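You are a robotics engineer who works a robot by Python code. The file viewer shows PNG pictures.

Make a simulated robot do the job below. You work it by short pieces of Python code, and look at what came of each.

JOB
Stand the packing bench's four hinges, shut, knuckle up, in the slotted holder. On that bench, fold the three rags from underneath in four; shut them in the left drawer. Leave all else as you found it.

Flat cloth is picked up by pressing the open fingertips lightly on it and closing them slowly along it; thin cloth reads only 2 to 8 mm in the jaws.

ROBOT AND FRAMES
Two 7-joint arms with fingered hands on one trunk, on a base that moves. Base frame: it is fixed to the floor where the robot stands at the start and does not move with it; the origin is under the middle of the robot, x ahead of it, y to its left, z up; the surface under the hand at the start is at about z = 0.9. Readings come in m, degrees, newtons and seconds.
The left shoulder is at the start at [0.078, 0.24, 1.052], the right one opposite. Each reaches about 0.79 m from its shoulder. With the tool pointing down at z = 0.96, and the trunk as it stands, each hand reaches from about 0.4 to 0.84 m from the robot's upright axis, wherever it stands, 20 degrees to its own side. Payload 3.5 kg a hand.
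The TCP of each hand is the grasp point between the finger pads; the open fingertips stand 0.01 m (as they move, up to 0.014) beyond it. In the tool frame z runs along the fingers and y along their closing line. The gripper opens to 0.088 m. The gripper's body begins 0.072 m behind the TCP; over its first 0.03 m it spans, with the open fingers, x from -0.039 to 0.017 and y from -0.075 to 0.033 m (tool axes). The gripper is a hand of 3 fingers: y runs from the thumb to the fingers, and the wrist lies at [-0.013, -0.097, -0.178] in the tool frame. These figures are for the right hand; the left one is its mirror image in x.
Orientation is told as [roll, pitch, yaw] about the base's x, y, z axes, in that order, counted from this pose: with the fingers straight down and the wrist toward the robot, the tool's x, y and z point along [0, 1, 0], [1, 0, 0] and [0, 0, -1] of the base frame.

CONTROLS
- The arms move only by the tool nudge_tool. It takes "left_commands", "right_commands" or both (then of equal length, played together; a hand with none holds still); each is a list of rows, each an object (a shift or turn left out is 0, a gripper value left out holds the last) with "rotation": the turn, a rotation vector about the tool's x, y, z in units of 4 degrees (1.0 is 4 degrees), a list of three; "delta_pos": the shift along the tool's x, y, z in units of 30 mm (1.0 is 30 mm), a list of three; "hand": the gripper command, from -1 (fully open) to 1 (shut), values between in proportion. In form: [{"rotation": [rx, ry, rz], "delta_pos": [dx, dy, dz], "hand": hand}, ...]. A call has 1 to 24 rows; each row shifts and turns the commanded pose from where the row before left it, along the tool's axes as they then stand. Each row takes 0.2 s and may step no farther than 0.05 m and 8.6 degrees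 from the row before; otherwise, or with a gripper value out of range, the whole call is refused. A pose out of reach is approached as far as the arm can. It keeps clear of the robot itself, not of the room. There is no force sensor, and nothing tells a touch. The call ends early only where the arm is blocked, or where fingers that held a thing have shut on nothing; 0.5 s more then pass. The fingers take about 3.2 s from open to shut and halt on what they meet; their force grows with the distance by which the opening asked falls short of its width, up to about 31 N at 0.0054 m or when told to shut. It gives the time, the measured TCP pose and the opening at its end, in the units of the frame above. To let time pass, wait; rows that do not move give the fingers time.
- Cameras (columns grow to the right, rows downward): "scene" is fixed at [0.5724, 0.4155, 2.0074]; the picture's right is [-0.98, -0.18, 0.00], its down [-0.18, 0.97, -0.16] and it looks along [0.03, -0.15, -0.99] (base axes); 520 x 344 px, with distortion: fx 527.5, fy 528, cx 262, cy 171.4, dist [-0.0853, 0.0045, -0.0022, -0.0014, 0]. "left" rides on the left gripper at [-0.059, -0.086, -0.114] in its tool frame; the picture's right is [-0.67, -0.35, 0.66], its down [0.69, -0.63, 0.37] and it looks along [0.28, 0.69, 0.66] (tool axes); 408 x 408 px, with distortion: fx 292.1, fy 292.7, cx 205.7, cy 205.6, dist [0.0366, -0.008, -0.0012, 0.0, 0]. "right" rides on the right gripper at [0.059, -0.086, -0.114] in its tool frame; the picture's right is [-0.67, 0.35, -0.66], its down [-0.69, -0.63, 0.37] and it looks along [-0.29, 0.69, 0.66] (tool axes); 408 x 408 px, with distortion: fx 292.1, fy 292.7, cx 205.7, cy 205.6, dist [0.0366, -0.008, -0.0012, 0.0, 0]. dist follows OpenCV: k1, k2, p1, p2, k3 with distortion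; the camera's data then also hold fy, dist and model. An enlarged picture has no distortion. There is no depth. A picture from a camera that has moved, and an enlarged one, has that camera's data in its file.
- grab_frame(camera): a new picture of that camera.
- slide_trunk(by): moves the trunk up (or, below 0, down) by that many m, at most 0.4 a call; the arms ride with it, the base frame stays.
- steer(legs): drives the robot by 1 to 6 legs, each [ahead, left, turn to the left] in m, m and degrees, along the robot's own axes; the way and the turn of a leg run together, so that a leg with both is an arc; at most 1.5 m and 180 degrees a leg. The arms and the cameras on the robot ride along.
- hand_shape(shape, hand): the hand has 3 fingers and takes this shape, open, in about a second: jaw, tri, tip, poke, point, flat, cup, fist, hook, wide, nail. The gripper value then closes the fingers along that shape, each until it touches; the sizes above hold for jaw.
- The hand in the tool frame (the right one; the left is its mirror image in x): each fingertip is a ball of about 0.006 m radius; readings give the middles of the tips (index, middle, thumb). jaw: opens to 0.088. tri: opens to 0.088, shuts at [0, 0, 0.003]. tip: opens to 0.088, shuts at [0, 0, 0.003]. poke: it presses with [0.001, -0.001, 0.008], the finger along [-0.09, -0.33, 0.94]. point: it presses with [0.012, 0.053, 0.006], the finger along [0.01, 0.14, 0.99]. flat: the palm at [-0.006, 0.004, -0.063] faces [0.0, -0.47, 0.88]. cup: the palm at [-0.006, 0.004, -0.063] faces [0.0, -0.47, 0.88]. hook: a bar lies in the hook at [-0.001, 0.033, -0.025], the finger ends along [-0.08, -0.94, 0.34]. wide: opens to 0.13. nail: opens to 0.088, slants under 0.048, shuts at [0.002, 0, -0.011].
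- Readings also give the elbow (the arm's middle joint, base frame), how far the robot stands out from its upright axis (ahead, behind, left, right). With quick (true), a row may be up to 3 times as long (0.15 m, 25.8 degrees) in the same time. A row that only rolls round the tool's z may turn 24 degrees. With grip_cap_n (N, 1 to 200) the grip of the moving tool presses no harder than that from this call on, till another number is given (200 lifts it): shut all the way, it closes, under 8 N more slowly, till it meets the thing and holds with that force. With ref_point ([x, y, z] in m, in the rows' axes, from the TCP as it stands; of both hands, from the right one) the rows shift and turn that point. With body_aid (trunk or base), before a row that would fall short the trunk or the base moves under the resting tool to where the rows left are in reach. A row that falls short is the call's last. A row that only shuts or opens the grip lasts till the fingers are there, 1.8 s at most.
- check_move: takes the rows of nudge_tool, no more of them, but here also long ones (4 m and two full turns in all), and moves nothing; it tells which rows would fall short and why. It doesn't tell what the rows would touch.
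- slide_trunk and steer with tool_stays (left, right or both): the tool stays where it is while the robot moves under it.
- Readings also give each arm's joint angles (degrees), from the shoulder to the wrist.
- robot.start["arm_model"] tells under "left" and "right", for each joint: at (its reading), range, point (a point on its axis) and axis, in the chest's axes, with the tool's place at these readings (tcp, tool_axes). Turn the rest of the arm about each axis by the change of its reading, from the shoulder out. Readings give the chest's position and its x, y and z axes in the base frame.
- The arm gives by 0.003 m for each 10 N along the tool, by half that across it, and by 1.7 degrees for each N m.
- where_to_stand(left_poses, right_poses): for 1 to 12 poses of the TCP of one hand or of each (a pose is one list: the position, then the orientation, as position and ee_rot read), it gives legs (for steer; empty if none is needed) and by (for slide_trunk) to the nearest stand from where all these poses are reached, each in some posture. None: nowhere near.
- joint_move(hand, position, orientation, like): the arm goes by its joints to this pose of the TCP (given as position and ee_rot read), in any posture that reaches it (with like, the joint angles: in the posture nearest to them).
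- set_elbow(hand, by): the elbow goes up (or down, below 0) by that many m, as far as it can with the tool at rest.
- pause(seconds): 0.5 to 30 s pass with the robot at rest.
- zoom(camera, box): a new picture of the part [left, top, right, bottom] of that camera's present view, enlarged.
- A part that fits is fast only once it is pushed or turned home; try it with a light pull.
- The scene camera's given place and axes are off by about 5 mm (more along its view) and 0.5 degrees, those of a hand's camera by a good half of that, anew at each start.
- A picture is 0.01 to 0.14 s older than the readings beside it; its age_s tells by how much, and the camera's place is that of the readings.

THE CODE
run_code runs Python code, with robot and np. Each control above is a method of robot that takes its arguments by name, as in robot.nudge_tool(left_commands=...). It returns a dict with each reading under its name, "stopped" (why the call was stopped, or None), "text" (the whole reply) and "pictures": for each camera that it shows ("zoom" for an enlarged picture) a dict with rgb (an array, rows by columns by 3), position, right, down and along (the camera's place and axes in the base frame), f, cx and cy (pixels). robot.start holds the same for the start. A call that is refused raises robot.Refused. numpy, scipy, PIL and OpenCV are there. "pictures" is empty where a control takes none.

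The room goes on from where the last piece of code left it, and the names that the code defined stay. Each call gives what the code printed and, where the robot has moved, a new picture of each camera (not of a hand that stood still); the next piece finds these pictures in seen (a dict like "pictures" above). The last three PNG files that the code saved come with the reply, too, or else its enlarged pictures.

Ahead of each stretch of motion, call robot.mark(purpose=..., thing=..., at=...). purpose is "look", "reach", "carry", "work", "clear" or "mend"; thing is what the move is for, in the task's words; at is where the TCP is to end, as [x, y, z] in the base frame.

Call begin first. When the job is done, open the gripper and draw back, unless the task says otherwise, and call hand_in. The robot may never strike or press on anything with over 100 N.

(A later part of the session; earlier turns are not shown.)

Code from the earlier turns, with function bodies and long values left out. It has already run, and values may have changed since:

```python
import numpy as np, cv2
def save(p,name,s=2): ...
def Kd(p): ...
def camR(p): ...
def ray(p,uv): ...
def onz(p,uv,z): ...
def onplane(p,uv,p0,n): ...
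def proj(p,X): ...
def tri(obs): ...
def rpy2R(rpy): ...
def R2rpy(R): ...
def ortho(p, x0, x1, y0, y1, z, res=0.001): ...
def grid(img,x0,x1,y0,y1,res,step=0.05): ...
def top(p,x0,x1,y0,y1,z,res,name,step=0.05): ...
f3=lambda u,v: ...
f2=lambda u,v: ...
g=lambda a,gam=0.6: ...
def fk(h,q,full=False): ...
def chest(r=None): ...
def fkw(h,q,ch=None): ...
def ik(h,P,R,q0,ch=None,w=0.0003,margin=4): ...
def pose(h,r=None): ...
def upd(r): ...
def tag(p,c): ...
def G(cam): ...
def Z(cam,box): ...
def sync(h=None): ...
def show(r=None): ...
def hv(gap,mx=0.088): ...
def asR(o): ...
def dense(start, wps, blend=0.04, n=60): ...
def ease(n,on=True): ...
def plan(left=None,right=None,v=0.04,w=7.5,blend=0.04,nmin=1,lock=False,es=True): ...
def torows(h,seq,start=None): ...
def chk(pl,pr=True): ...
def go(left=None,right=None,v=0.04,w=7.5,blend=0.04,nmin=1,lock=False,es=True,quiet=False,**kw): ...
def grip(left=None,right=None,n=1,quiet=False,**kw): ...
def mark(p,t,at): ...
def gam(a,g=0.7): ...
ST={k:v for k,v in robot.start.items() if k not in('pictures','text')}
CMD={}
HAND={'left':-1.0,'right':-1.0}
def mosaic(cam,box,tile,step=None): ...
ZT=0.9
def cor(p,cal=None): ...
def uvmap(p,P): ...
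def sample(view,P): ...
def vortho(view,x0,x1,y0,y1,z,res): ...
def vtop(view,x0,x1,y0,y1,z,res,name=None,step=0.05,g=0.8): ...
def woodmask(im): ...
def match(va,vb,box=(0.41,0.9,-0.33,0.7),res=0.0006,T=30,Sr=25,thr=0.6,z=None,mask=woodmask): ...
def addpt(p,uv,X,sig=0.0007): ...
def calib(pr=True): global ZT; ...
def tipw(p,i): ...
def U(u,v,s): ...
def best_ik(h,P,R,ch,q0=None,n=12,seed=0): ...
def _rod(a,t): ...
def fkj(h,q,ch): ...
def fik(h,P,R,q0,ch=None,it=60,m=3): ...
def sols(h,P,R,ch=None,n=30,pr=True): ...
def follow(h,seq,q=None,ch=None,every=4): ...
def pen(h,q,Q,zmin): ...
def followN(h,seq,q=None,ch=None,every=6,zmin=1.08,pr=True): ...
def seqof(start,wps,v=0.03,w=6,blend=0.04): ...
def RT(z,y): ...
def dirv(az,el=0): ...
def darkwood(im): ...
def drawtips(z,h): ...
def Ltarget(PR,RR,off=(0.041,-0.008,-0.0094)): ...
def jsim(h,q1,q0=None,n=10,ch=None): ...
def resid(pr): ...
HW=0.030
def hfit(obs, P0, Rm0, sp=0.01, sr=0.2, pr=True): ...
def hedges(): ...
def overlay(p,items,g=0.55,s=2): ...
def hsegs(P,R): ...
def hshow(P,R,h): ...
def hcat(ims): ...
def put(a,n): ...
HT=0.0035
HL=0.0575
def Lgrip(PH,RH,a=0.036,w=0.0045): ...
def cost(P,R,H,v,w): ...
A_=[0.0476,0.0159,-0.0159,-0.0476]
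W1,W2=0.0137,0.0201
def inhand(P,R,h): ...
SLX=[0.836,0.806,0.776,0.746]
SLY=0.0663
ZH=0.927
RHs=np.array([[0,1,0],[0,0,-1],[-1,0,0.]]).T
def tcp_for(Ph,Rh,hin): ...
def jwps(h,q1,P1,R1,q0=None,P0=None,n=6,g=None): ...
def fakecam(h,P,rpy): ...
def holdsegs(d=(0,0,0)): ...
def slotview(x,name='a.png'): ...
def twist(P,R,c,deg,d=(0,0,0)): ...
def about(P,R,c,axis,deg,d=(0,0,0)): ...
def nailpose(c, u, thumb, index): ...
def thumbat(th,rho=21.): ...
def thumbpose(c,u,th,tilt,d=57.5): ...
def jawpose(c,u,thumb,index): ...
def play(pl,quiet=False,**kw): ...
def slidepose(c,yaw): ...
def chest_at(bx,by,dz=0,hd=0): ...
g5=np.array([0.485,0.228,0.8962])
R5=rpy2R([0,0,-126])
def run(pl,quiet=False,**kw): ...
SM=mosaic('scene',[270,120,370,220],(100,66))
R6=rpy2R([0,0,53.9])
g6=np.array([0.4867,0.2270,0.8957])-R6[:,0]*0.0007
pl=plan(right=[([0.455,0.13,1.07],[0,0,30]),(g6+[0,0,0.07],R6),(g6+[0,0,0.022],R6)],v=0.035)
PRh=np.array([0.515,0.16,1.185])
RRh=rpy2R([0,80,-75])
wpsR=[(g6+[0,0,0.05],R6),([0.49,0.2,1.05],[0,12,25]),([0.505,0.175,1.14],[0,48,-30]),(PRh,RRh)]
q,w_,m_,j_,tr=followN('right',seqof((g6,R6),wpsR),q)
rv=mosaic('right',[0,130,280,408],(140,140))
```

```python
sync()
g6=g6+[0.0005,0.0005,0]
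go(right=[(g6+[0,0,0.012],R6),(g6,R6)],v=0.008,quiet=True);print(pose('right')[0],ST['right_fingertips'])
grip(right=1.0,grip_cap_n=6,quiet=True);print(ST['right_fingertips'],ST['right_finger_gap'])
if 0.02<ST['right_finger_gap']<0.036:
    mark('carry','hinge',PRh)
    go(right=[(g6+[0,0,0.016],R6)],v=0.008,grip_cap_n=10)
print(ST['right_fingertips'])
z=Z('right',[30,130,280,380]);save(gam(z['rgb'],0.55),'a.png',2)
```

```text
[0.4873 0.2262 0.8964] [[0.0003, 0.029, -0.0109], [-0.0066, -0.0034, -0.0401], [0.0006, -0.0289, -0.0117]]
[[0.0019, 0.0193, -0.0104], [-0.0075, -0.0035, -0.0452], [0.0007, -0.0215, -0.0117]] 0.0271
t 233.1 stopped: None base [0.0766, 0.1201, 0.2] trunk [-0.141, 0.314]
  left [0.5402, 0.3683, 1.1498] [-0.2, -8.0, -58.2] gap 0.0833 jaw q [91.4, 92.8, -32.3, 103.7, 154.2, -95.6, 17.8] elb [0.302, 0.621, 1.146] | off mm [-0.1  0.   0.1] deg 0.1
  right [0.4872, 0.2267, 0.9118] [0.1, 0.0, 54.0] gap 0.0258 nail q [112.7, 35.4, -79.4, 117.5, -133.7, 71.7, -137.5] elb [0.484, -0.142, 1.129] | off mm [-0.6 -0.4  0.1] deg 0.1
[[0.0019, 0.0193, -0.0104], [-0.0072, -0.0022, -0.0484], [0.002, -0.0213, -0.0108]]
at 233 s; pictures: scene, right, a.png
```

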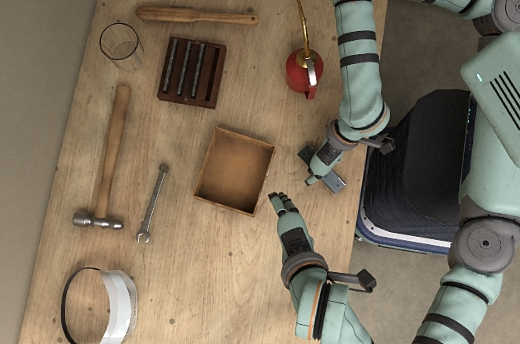

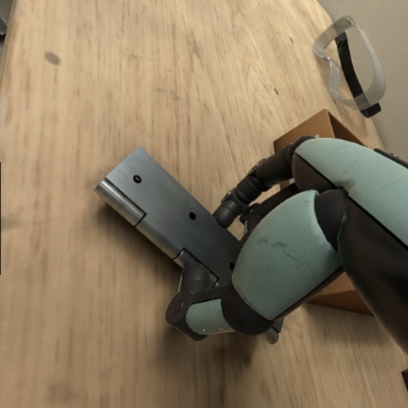

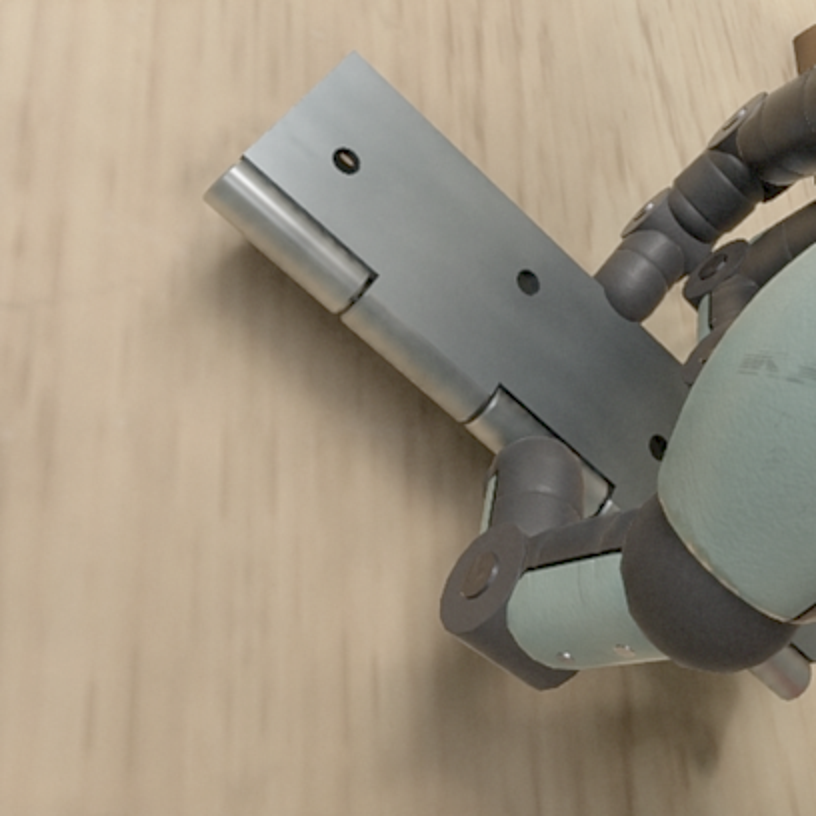

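```python
PR,RR=pose('right')
Rm=RR@np.array([[-1,0,0],[0,1,0],[0,0,-1.]]).T;Pm=PR+RR@[0,-0.014,-0.009]
obs=[(z,U(356,51,2),[-HL,HW,HT]),(z,U(346,160,2),[A_[3],W1,HT]),(z,U(528,282,2),[A_[2],W2,HT]),(z,U(660,447,2),[A_[1],W1,HT])]
PH,RH=hfit(obs,Pm,Rm,sp=0.002,sr=0.15);hshow(PH,RH,'right')
put(overlay(z,[(hsegs(PH,RH),(255,0,0))]),'a.png');hinR=inhand(PH,RH,'right')
import dis
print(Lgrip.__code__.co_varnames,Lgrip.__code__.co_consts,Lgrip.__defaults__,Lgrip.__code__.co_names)
dis.dis(Lgrip)
```

```text
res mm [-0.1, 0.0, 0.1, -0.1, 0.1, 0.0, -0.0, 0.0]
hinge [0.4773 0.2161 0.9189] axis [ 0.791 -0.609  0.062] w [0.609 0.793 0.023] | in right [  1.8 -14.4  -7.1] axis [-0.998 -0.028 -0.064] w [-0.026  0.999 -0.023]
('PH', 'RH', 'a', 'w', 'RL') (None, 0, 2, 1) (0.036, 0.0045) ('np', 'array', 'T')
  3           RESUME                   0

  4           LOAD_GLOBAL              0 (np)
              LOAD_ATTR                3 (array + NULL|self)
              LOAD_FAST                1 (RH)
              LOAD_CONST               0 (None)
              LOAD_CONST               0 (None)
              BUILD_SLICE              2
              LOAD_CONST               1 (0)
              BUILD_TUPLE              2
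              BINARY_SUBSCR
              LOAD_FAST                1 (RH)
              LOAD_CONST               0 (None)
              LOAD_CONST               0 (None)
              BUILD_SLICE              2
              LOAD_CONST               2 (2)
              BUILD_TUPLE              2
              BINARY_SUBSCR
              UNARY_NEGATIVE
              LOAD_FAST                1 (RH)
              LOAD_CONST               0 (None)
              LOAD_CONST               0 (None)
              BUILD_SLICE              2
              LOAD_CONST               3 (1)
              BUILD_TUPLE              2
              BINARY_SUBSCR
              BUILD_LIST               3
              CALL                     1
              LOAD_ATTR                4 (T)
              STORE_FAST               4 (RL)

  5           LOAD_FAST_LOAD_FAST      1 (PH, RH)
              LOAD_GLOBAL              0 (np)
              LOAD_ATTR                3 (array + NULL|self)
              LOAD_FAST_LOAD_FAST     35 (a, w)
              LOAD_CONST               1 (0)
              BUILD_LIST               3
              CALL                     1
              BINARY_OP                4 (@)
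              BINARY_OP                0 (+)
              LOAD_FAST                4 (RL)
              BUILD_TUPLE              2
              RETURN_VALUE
at 233 s; pictures: a.png
```

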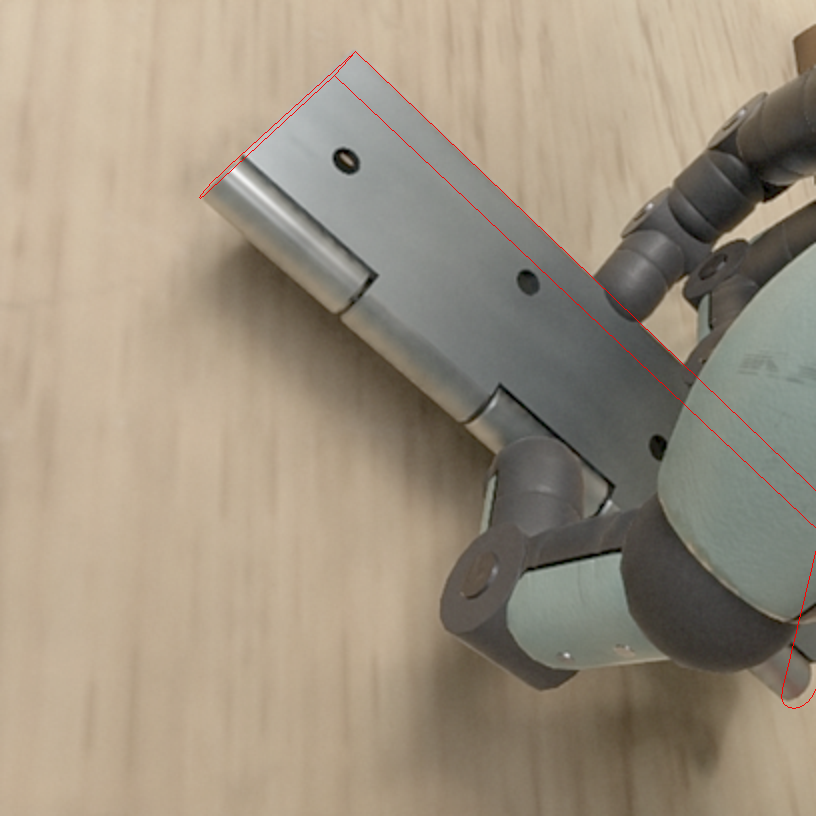

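```python
F=np.diag([-1,1,-1.]);hinR2=(hinR[0],hinR[1]@F)
PHh,RHh=PRh+RRh@hinR2[0],RRh@hinR2[1]
PLg,RLg=Lgrip(PHh,RHh,0.030,0.0045);print(PLg,R2rpy(RLg))
PLp=PLg-RLg[:,2]*0.045
pR=plan(right=[(g6+[0,0,0.06],R6),([0.49,0.2,1.05],[0,12,25]),([0.505,0.175,1.14],[0,48,-30]),(PRh,RRh)],v=0.022,w=5.5)['right']
pL=plan(left=[([0.548,0.33,1.25],[0,-9,-66],hv(0.045)),(PLp+[0,0.03,0.015],RLg,hv(0.028)),(PLp,RLg,hv(0.026))],v=0.028,w=5)['left']
n0=len(pR)-6
pl={'right':pR+[pR[-1]]*(n0+len(pL)-len(pR)),'left':[(CMD['left'][0],CMD['left'][1],HAND['left'])]*n0+pL}
print(len(pR),len(pL))
for i in range(n0,len(pl['left']),2): print(i,pl['left'][i][0].round(3),pl['right'][i][0].round(3),R2rpy(pl['right'][i][1]).round(0))
r=chk(pl)
```

```text
[0.5464365  0.16462806 1.19484581] [ -2.24534423 -11.22277445 -71.24580651]
31 14
25 [0.541 0.365 1.158] [0.511 0.166 1.166] [  8.  67. -49.]
27 [0.543 0.354 1.187] [0.513 0.163 1.175] [  7.  73. -58.]
29 [0.545 0.343 1.216] [0.515 0.161 1.183] [  2.  79. -71.]
31 [0.547 0.327 1.238] [0.515 0.16  1.185] [ -0.  80. -75.]
33 [0.547 0.282 1.252] [0.515 0.16  1.185] [ -0.  80. -75.]
35 [0.546 0.229 1.253] [0.515 0.16  1.185] [ -0.  80. -75.]
37 [0.545 0.183 1.244] [0.515 0.16  1.185] [ -0.  80. -75.]
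every row is in reach
left fingertips at the last pose, as now bent (base frame): [[0.555, 0.126, 1.246], [0.57, 0.13, 1.244], [0.528, 0.22, 1.228]]
right fingertips at the last pose, as now bent (base frame): [[0.52, 0.147, 1.168], [0.52, 0.111, 1.195], [0.518, 0.153, 1.207]]
at 233 s; pictures: scene
```

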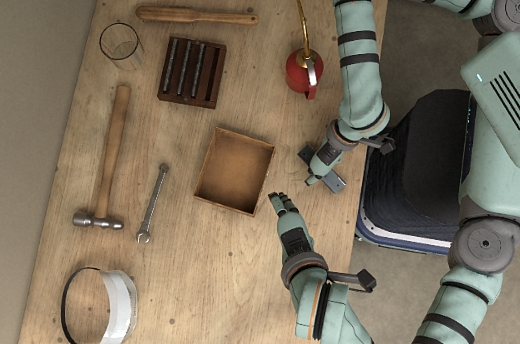

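```python
pl['left']=[(p,r_,(g if i<n0-4 else hv(0.026))) for i,(p,r_,g) in enumerate(pl['left'])]
play(pl)
zL=Z('left',[180,130,400,350]);zR=Z('right',[50,110,290,350])
PR,RR=pose('right');PH,RH=PR+RR@hinR2[0],RR@hinR2[1]
put(hcat([overlay(zL,[(hsegs(PH,RH),(255,0,0))]),overlay(zR,[(hsegs(PH,RH),(255,0,0))])]),'a.png')
print(ST['left_fingertips'],ST['right_fingertips'])
```

```text
t 243.2 stopped: None base [0.0766, 0.1201, 0.2] trunk [-0.141, 0.314]
  left [0.5446, 0.1733, 1.2389] [-2.0, -11.2, -71.2] gap 0.0246 jaw q [118.8, 58.4, -41.2, 87.4, 148.0, -101.1, 32.7] elb [0.427, 0.487, 1.196] | off mm [-0.7 -0.2 -0.1] deg 0.3
  right [0.5147, 0.1594, 1.1849] [-1.1, 79.9, -76.0] gap 0.0255 nail q [113.7, 52.7, -49.0, 94.0, -78.7, 96.8, -55.2] elb [0.452, -0.227, 1.167] | off mm [-0.3 -0.6 -0.1] deg 0.2
[[-0.0054, 0.0192, 0.0035], [0.009, 0.0186, 0.003], [-0.0006, -0.0199, 0.0024]] [[0.0019, 0.0193, -0.0104], [-0.0072, -0.0022, -0.0484], [0.0011, -0.0204, -0.0112]]
at 243 s; pictures: scene, right, left, a.png
```

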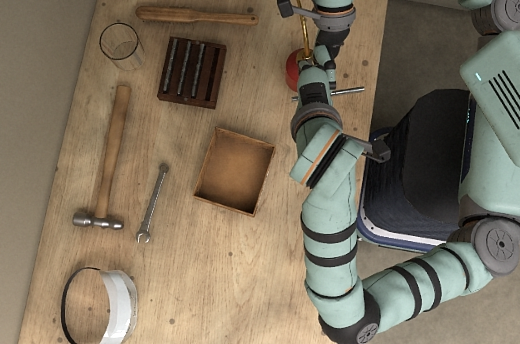

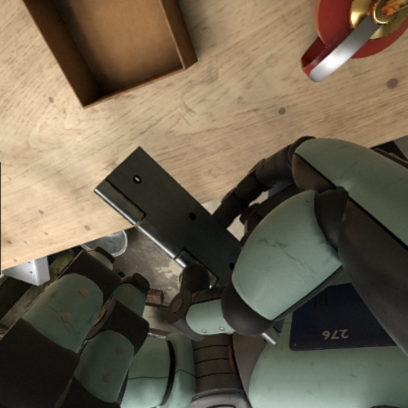

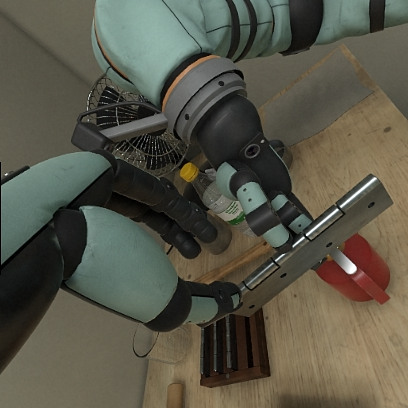

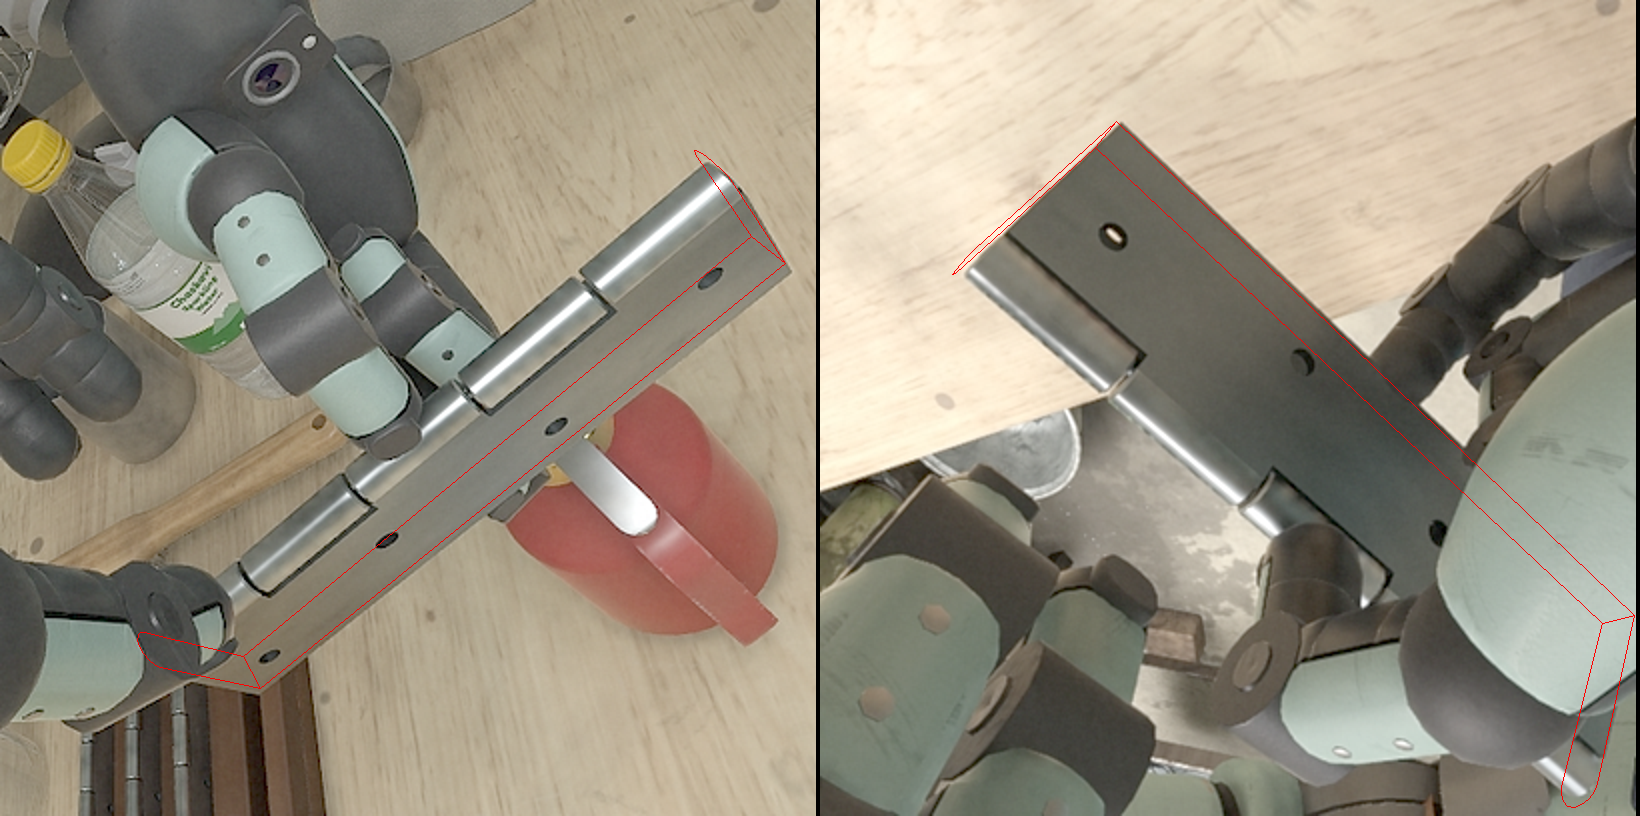

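```python
best=None
for wa,wb in((W1,W2),(W2,W1)):
    obs=[(zL,U(791,269,2),[-HL,HW,HT]),(zL,U(261,693,2),[HL,HW,HT]),(zL,U(710,278,2),[A_[3],wb,HT]),(zL,U(556,426,2),[A_[2],wa,HT]),(zL,U(387,540,2),[A_[1],wb,HT]),(zL,U(269,656,2),[A_[0],wa,HT]),
     (zR,U(1120-820,123,2),[HL,HW,-HT]),(zR,U(1113-820,236,2),[A_[0],W1,-HT]),(zR,U(1303-820,361,2),[A_[1],W2,-HT]),(zR,U(1439-820,532,2),[A_[2],W1,-HT])]
    P_,R_=hfit(obs,PH,RH);hshow(P_,R_,'right')
    e=sum(np.linalg.norm(proj(cor(p),P_+R_@np.array(m))-uv) for p,uv,m in obs)
    if best is None or e<best[0]: best=(e,P_,R_,wa,wb)
_,PH,RH,wa,wb=best;print(wa,wb)
PLg,RLg=Lgrip(PH,RH,0.029,0.0045);print(PLg,R2rpy(RLg))
put(hcat([overlay(zL,[(hsegs(PH,RH),(255,0,0))]),overlay(zR,[(hsegs(PH,RH),(255,0,0))])]),'a.png')
```

```text
res mm [-1.1, -0.8, 0.8, -0.7, 1.5, 1.5, -1.8, -2.0, 3.9, 0.7, -1.9, -0.7, -0.1, -0.5, -0.9, 0.2, -0.6, -0.2, -0.7, -0.3]
hinge [0.5166 0.1572 1.1983] axis [ 0.945  0.326 -0.036] w [ 0.061 -0.281 -0.958] | in right [  1.2 -12.7  -4.9] axis [0.997 0.02  0.074] w [-0.011  0.993 -0.115]
res mm [0.1, 0.3, 0.3, -0.3, 0.0, -0.4, 0.1, -0.4, 0.4, -0.7, 0.6, -0.6, -0.5, -0.3, -0.6, -0.2, -0.7, -0.2, -0.7, -0.4]
hinge [0.5172 0.1558 1.1991] axis [ 0.949  0.315 -0.031] w [ 0.034 -0.197 -0.98 ] | in right [  1.4 -13.2  -6.5] axis [0.998 0.017 0.061] w [-0.016  1.    -0.024]
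0.0201 0.0137
[0.54481544 0.16406212 1.19376373] [ -1.80121994 -11.40702863 -71.29922313]
at 243 s; pictures: a.png
```

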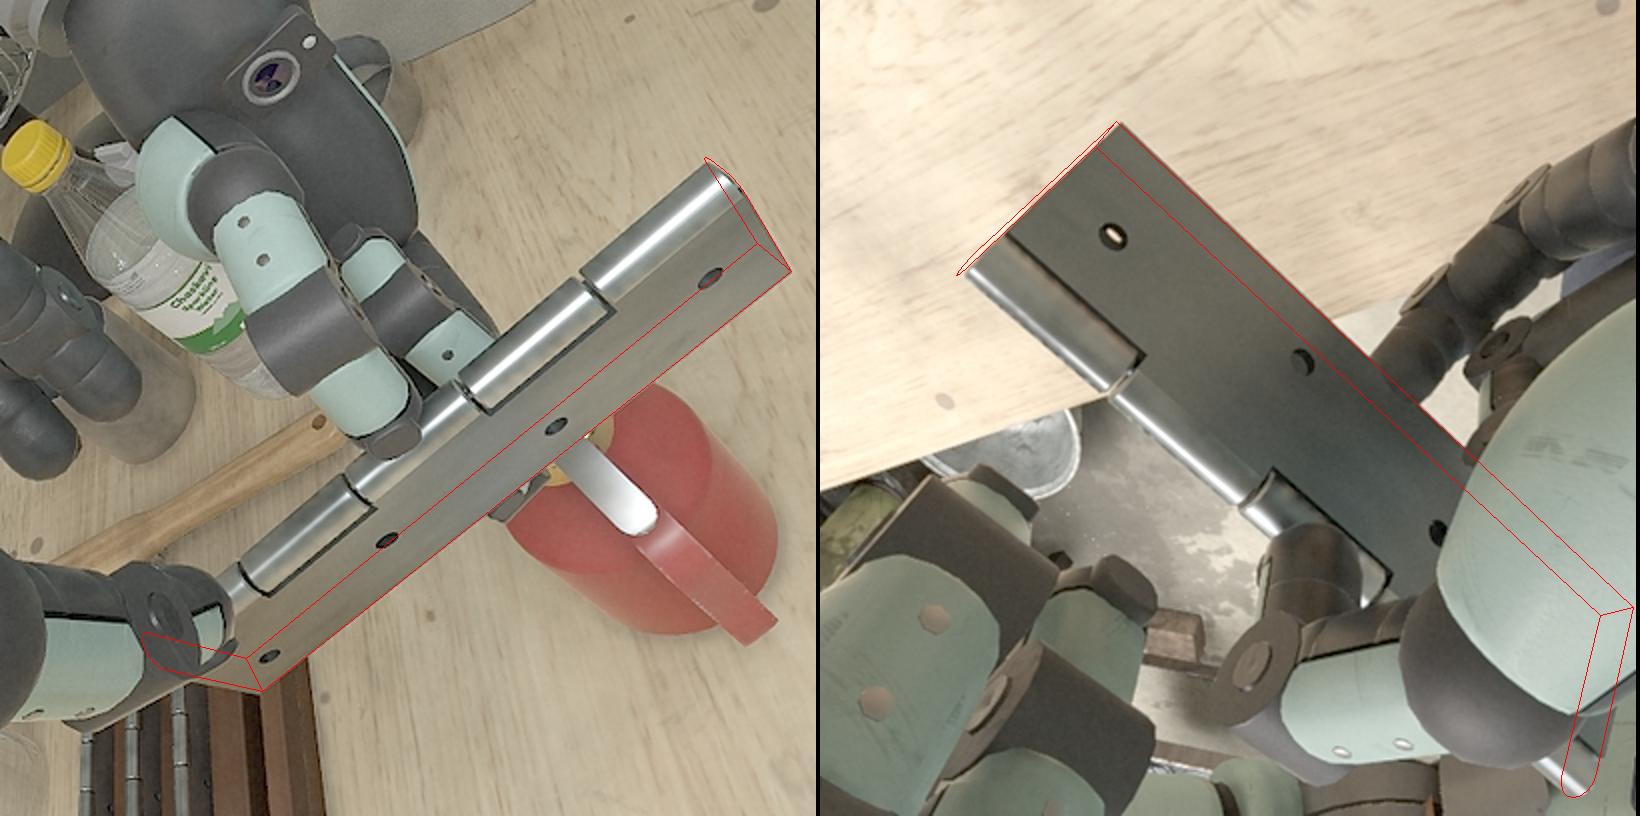

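```python
PLg,RLg=Lgrip(PH,RH,0.0295,0.0047)
mark('reach','hinge',PLg)
go(left=[(PLg,RLg)],v=0.014,quiet=True)
print(pose('left')[0]-PLg,ST['left_fingertips'])
grip(left=1.0,grip_cap_n=20);print(ST['left_fingertips'],ST['right_fingertips'])
zL=Z('left',[180,110,400,330]);zR=Z('right',[50,110,290,350])
put(hcat([overlay(zL,[(hsegs(PH,RH),(255,0,0))]),overlay(zR,[(hsegs(PH,RH),(255,0,0))])]),'a.png')
```

```text
[-0.00129653  0.00072006 -0.00025237] [[-0.0054, 0.0192, 0.0035], [0.009, 0.0186, 0.003], [-0.0006, -0.0199, 0.0024]]
t 246.0 stopped: None base [0.0766, 0.1201, 0.2] trunk [-0.141, 0.314]
  left [0.5445, 0.1648, 1.1933] [-2.0, -11.2, -71.2] gap 0.0 jaw q [112.1, 59.3, -40.2, 96.0, 142.1, -94.5, 32.3] elb [0.433, 0.499, 1.168] | off mm [-0.8  0.6 -0.3] deg 0.3
  right [0.5145, 0.1598, 1.1847] [-1.2, 79.9, -76.0] gap 0.0255 nail q [113.7, 52.7, -49.0, 94.0, -78.7, 96.7, -55.1] elb [0.452, -0.227, 1.167] | off mm [-0.5 -0.2 -0.3] deg 0.3
[[-0.0059, 0.0059, 0.0047], [0.0089, 0.0067, 0.0033], [0.0008, -0.0077, 0.003]] [[0.0008, 0.0192, -0.0097], [-0.0072, -0.0022, -0.0484], [0.0011, -0.0204, -0.0112]]
at 246 s; pictures: scene, left, a.png
```

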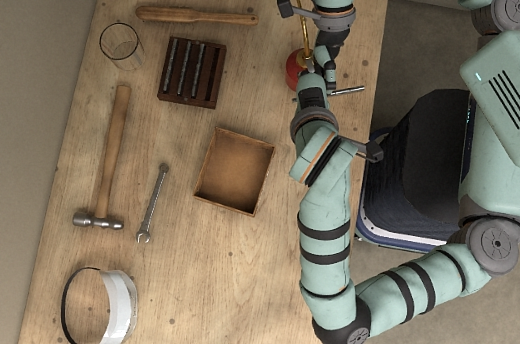

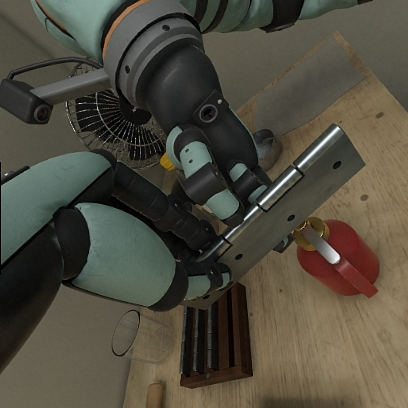

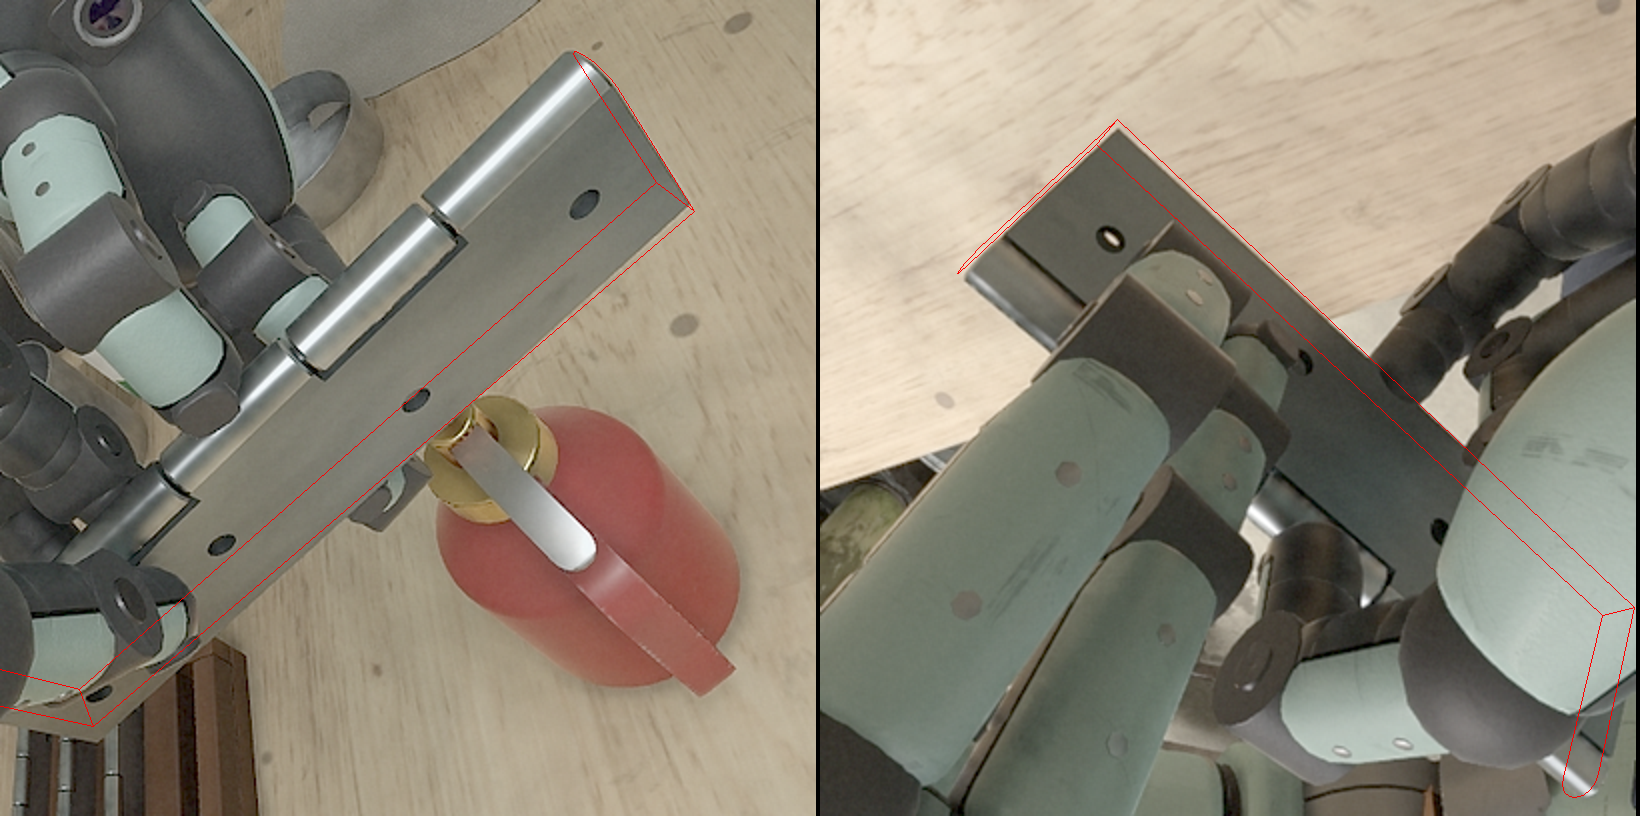

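```python
mark('clear','hinge',PRh)
grip(right=hv(0.045));print(ST['left_fingertips'],ST['right_fingertips'])
zL=Z('left',[180,110,400,330]);zR=Z('right',[50,110,290,350])
put(hcat([overlay(zL,[(hsegs(PH,RH),(255,0,0))]),overlay(zR,[(hsegs(PH,RH),(255,0,0))])]),'a.png')
```

```text
t 247.5 stopped: None base [0.0766, 0.1201, 0.2] trunk [-0.141, 0.314]
  left [0.5445, 0.1649, 1.1926] [-1.9, -11.2, -71.3] gap 0.0 jaw q [112.0, 59.3, -40.1, 96.1, 142.0, -94.5, 32.3] elb [0.433, 0.499, 1.168] | off mm [-0.8  0.7 -1. ] deg 0.2
  right [0.5147, 0.1593, 1.1851] [-1.1, 79.9, -76.0] gap 0.0471 nail q [113.8, 52.7, -49.0, 94.0, -78.7, 96.8, -55.2] elb [0.452, -0.227, 1.167] | off mm [-0.3 -0.7  0.1] deg 0.2
[[-0.0061, 0.005, 0.0043], [0.0099, 0.0071, 0.0034], [0.0003, -0.0078, 0.0027]] [[0.0007, 0.0285, -0.0102], [-0.0067, -0.0022, -0.0405], [-0.0006, -0.0296, -0.0111]]
at 248 s; pictures: scene, right, a.png
```

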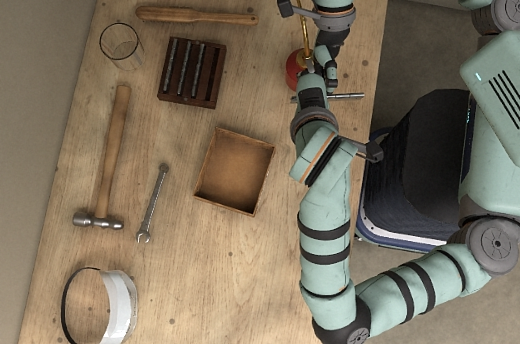

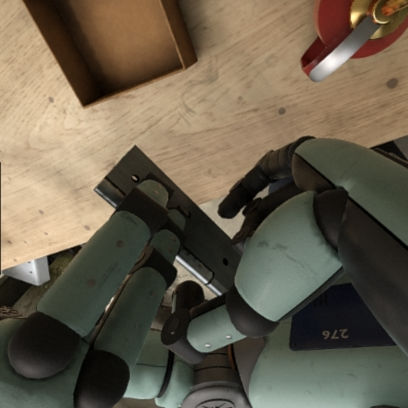

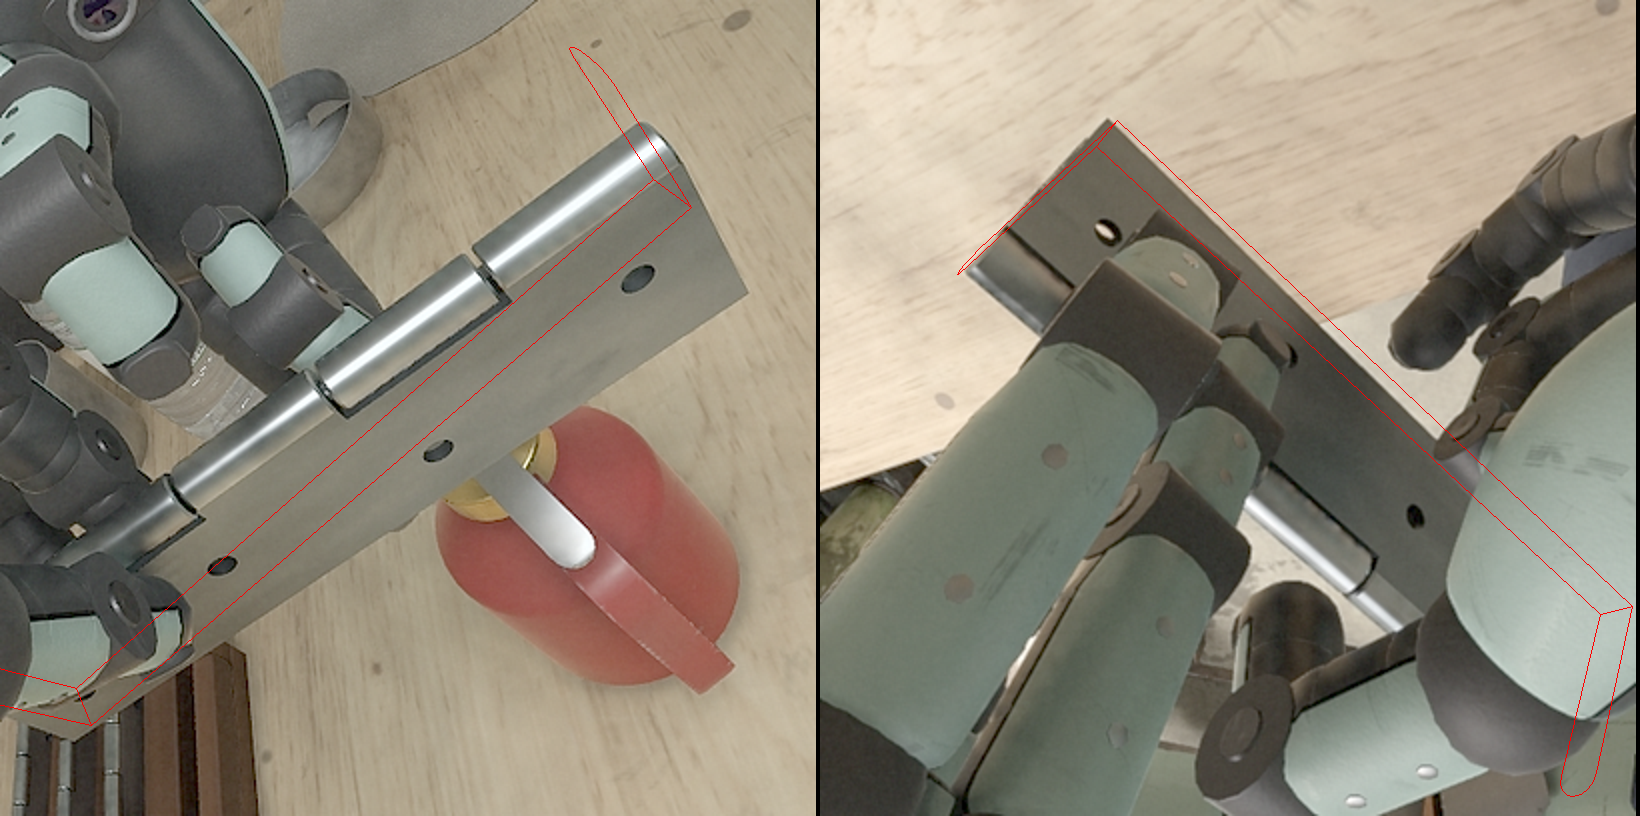

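```python
obs=[(zL,U(748,293,2),[-HL,HW,HT]),(zL,U(77,738,2),[HL,HW,HT]),(zL,U(638,279,2),[A_[3],W1,HT]),(zL,U(438,451,2),[A_[2],W2,HT]),(zL,U(222,566,2),[A_[1],W1,HT]),
     (zR,U(1108-820,119,2),[HL,HW,-HT]),(zR,U(1107-820,232,2),[A_[0],W1,-HT]),(zR,U(1415-820,517,2),[A_[2],W1,-HT])]
PH,RH=hfit(obs,PH,RH);hshow(PH,RH,'left');HIN=inhand(PH,RH,'left')
upd(robot.pause(seconds=1.0))
zL2=Z('left',[180,110,400,330]);print(ST['left_fingertips'])
put(hcat([overlay(zL,[(hsegs(PH,RH),(255,0,0))]),overlay(zL2,[(hsegs(PH,RH),(255,0,0))])]),'a.png')
```

```text
res mm [0.2, 0.1, 0.3, -0.2, 0.0, -0.3, 0.2, -0.3, 0.5, -0.7, -0.5, -0.4, -0.4, -0.2, -0.7, -0.3]
hinge [0.5164 0.159  1.1956] axis [0.97  0.238 0.045] w [ 0.072 -0.108 -0.992] | in left [-28.6  -2.7  -2.7] axis [ 0.994  0.093 -0.06 ] w [ 0.067 -0.07   0.995]
[[-0.0061, 0.005, 0.0043], [0.0099, 0.0071, 0.0034], [0.0003, -0.0078, 0.0027]]
at 249 s; pictures: scene, a.png
```

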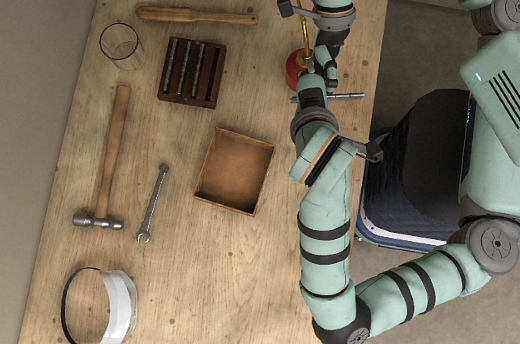

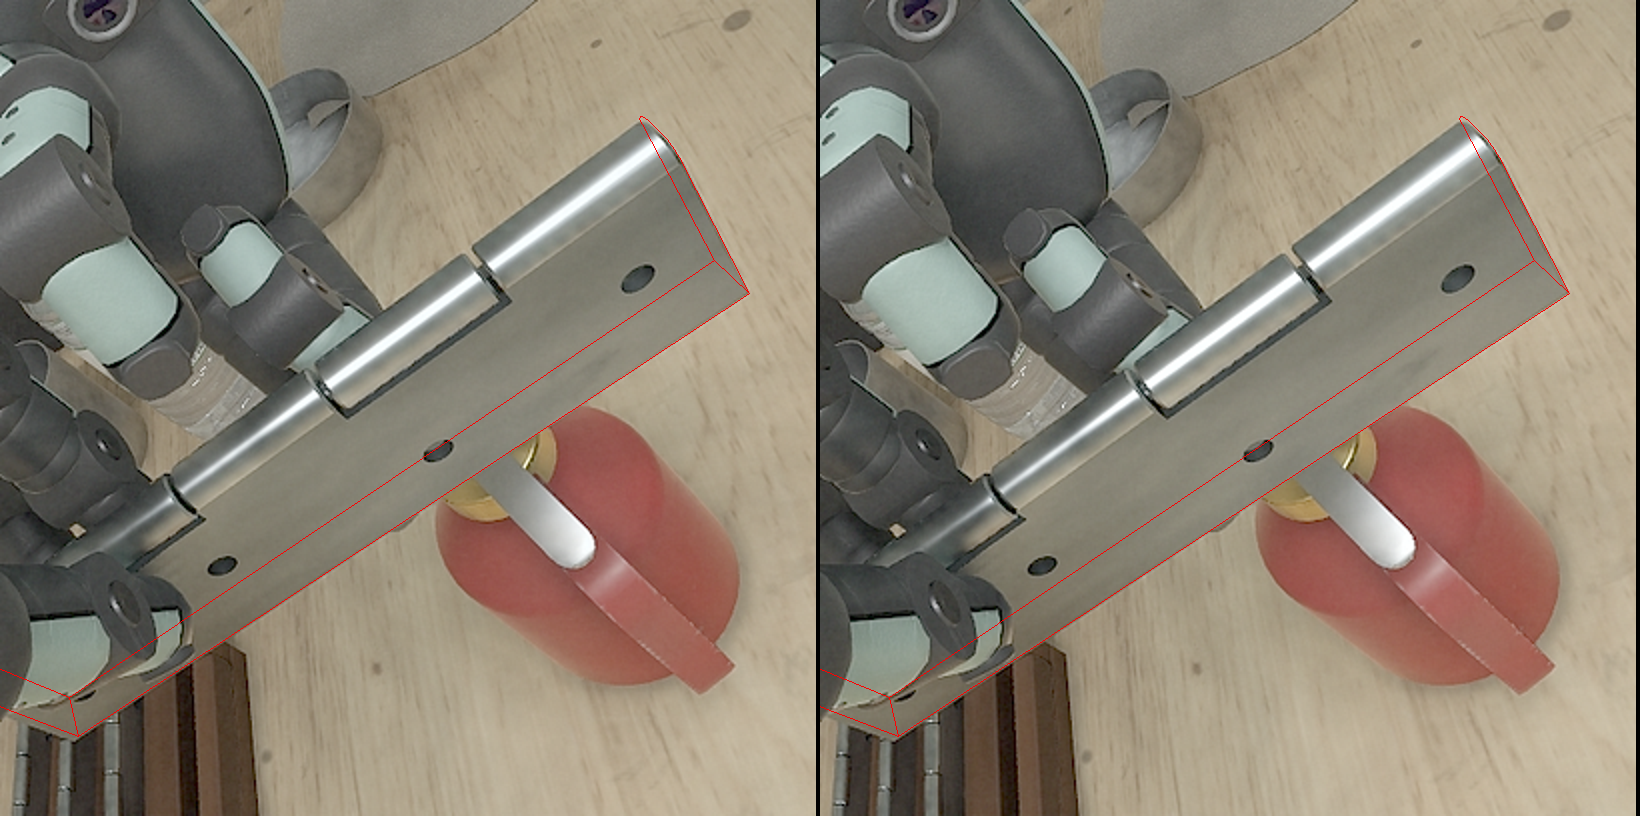

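```python
Pi,Ri=tcp_for(np.array([SLX[3],SLY,ZH+HW+0.014]),RHs,HIN);print(Pi,R2rpy(Ri))
PL,RL=CMD['left'];PR,RR=CMD['right']
pl=plan(left=[(PL+[0.008,0.02,0],RL),([0.67,0.17,1.11],[-3,-4,-30]),(Pi+[0,0,0.045],Ri),(Pi,Ri)],right=[(PR-RR[:,2]*0.06,RR),([0.48,0.07,1.16],[0,45,-55]),([0.44,-0.04,1.12],[0,0,-10])],v=0.02,w=4.2)
# let the right start three rows ahead
pl['left']=[(PL,RL,1.0)]*3+pl['left'];pl['right']=pl['right']+[pl['right'][-1]]*3
mark('carry','hinge',Pi);run(pl)
zL=Z('left',[180,110,400,330]);print(ST['left_fingertips'])
P_,R_=pose('left');PH,RH=P_+R_@HIN[0],R_@HIN[1]
put(overlay(zL,[(hsegs(PH,RH),(255,0,0))],s=2.5,g=0.45),'a.png')
```

```text
[0.74640185 0.09481384 0.9666255 ] [-3.83130178 -3.98575466  5.34112326]
t 256.4 stopped: None base [0.0766, 0.1201, 0.2] trunk [-0.141, 0.314]
  left [0.7459, 0.0957, 0.9666] [-3.8, -3.9, 5.1] gap 0.0 jaw q [112.9, 31.1, -76.7, 72.3, 89.2, -90.6, 102.6] elb [0.486, 0.359, 1.124] | off mm [-0.5  0.9 -0. ] deg 0.3
  right [0.4392, -0.0408, 1.12] [0.2, 0.3, -10.3] gap 0.0471 nail q [144.6, 81.2, -71.4, 134.6, -115.1, 123.8, -128.1] elb [0.318, -0.318, 1.253] | off mm [-0.8 -0.8  0. ] deg 0.5
[[-0.0044, 0.0062, 0.0045], [0.0103, 0.0066, 0.0029], [0.0004, -0.0078, 0.0029]]
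at 256 s; pictures: scene, right, left, a.png
```

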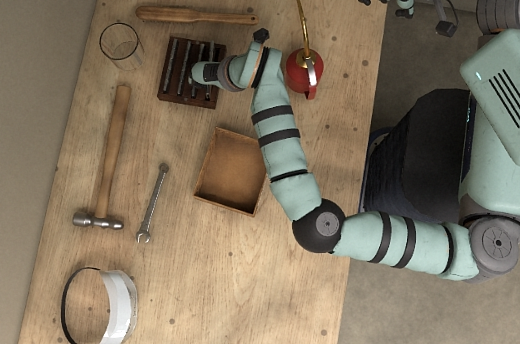

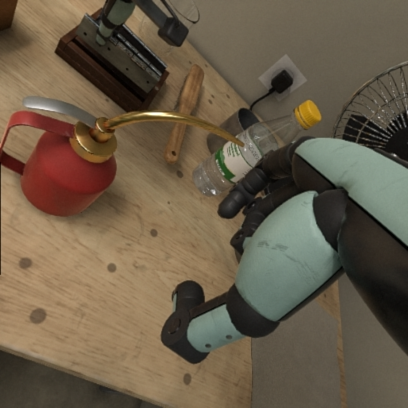

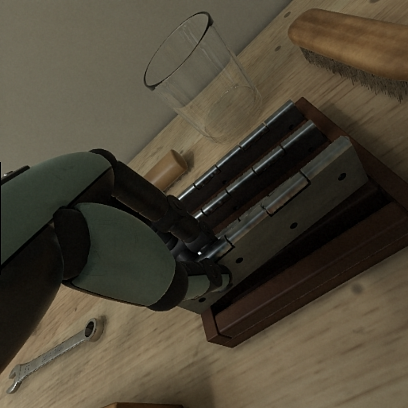

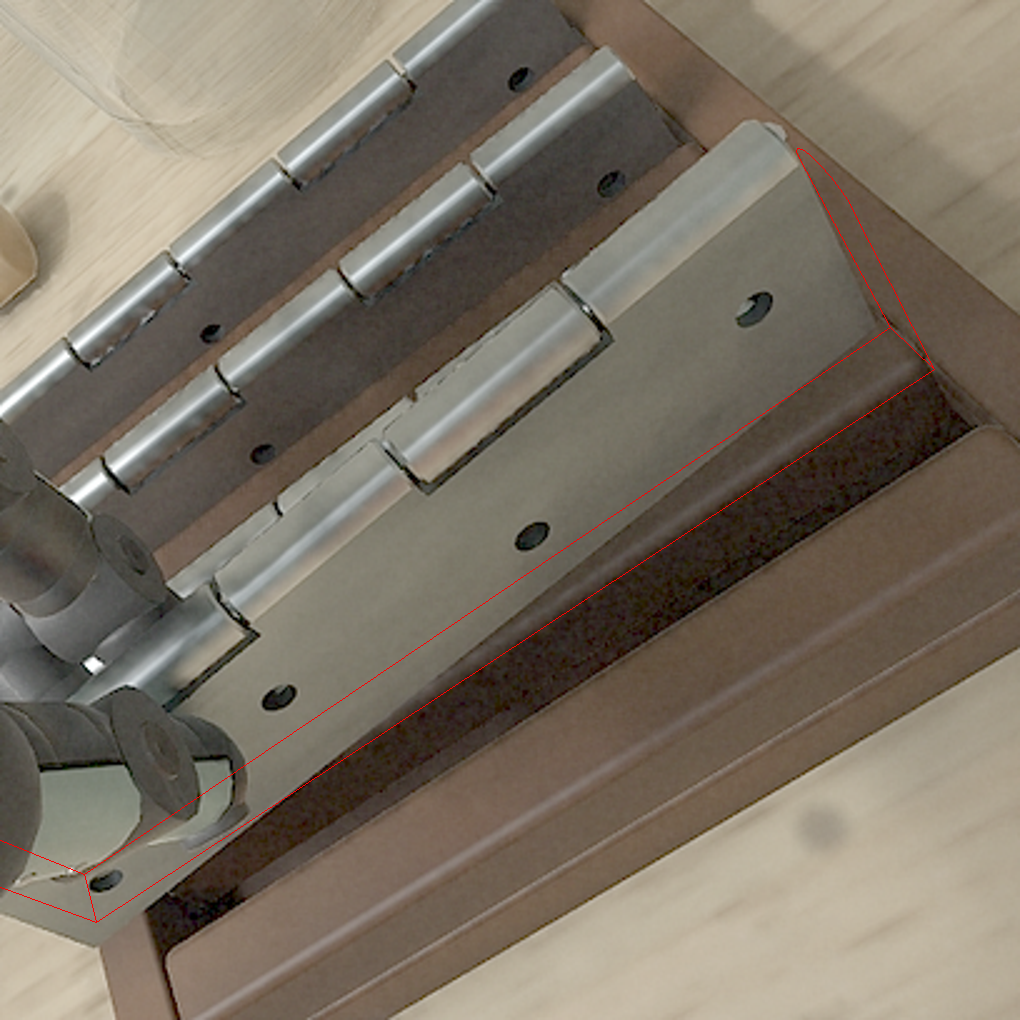

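```python
obs=[(zL,U(876,326,2.5),[-HL,HW,HT]),(zL,U(97,947,2.5),[HL,HW,HT]),(zL,U(755,309,2.5),[A_[3],W1,HT]),(zL,U(532,536,2.5),[A_[2],W2,HT]),(zL,U(279,697,2.5),[A_[1],W1,HT]),(zL,U(106,881,2.5),[A_[0],W2,HT])]
PH,RH=hfit(obs,PH,RH,sp=0.004);hshow(PH,RH,'left');HIN=inhand(PH,RH,'left')
zR=Z('right',[50,5,170,125])
put(hcat([overlay(zL,[(hsegs(PH,RH),(255,0,0))],g=0.45),overlay(zR,[(hsegs(PH,RH),(255,0,0))],g=0.45)]),'a.png')
```

```text
res mm [0.0, -0.0, -0.0, 0.0, 0.0, -0.0, -0.1, 0.1, 0.1, 0.0, 0.0, -0.0]
hinge [0.7473 0.0668 0.9709] axis [-0.11   0.994  0.029] w [ 0.026  0.032 -0.999] | in left [-29.1  -0.9  -2.5] axis [ 0.995 -0.019 -0.096] w [ 0.095 -0.04   0.995]
at 256 s; pictures: a.png
```

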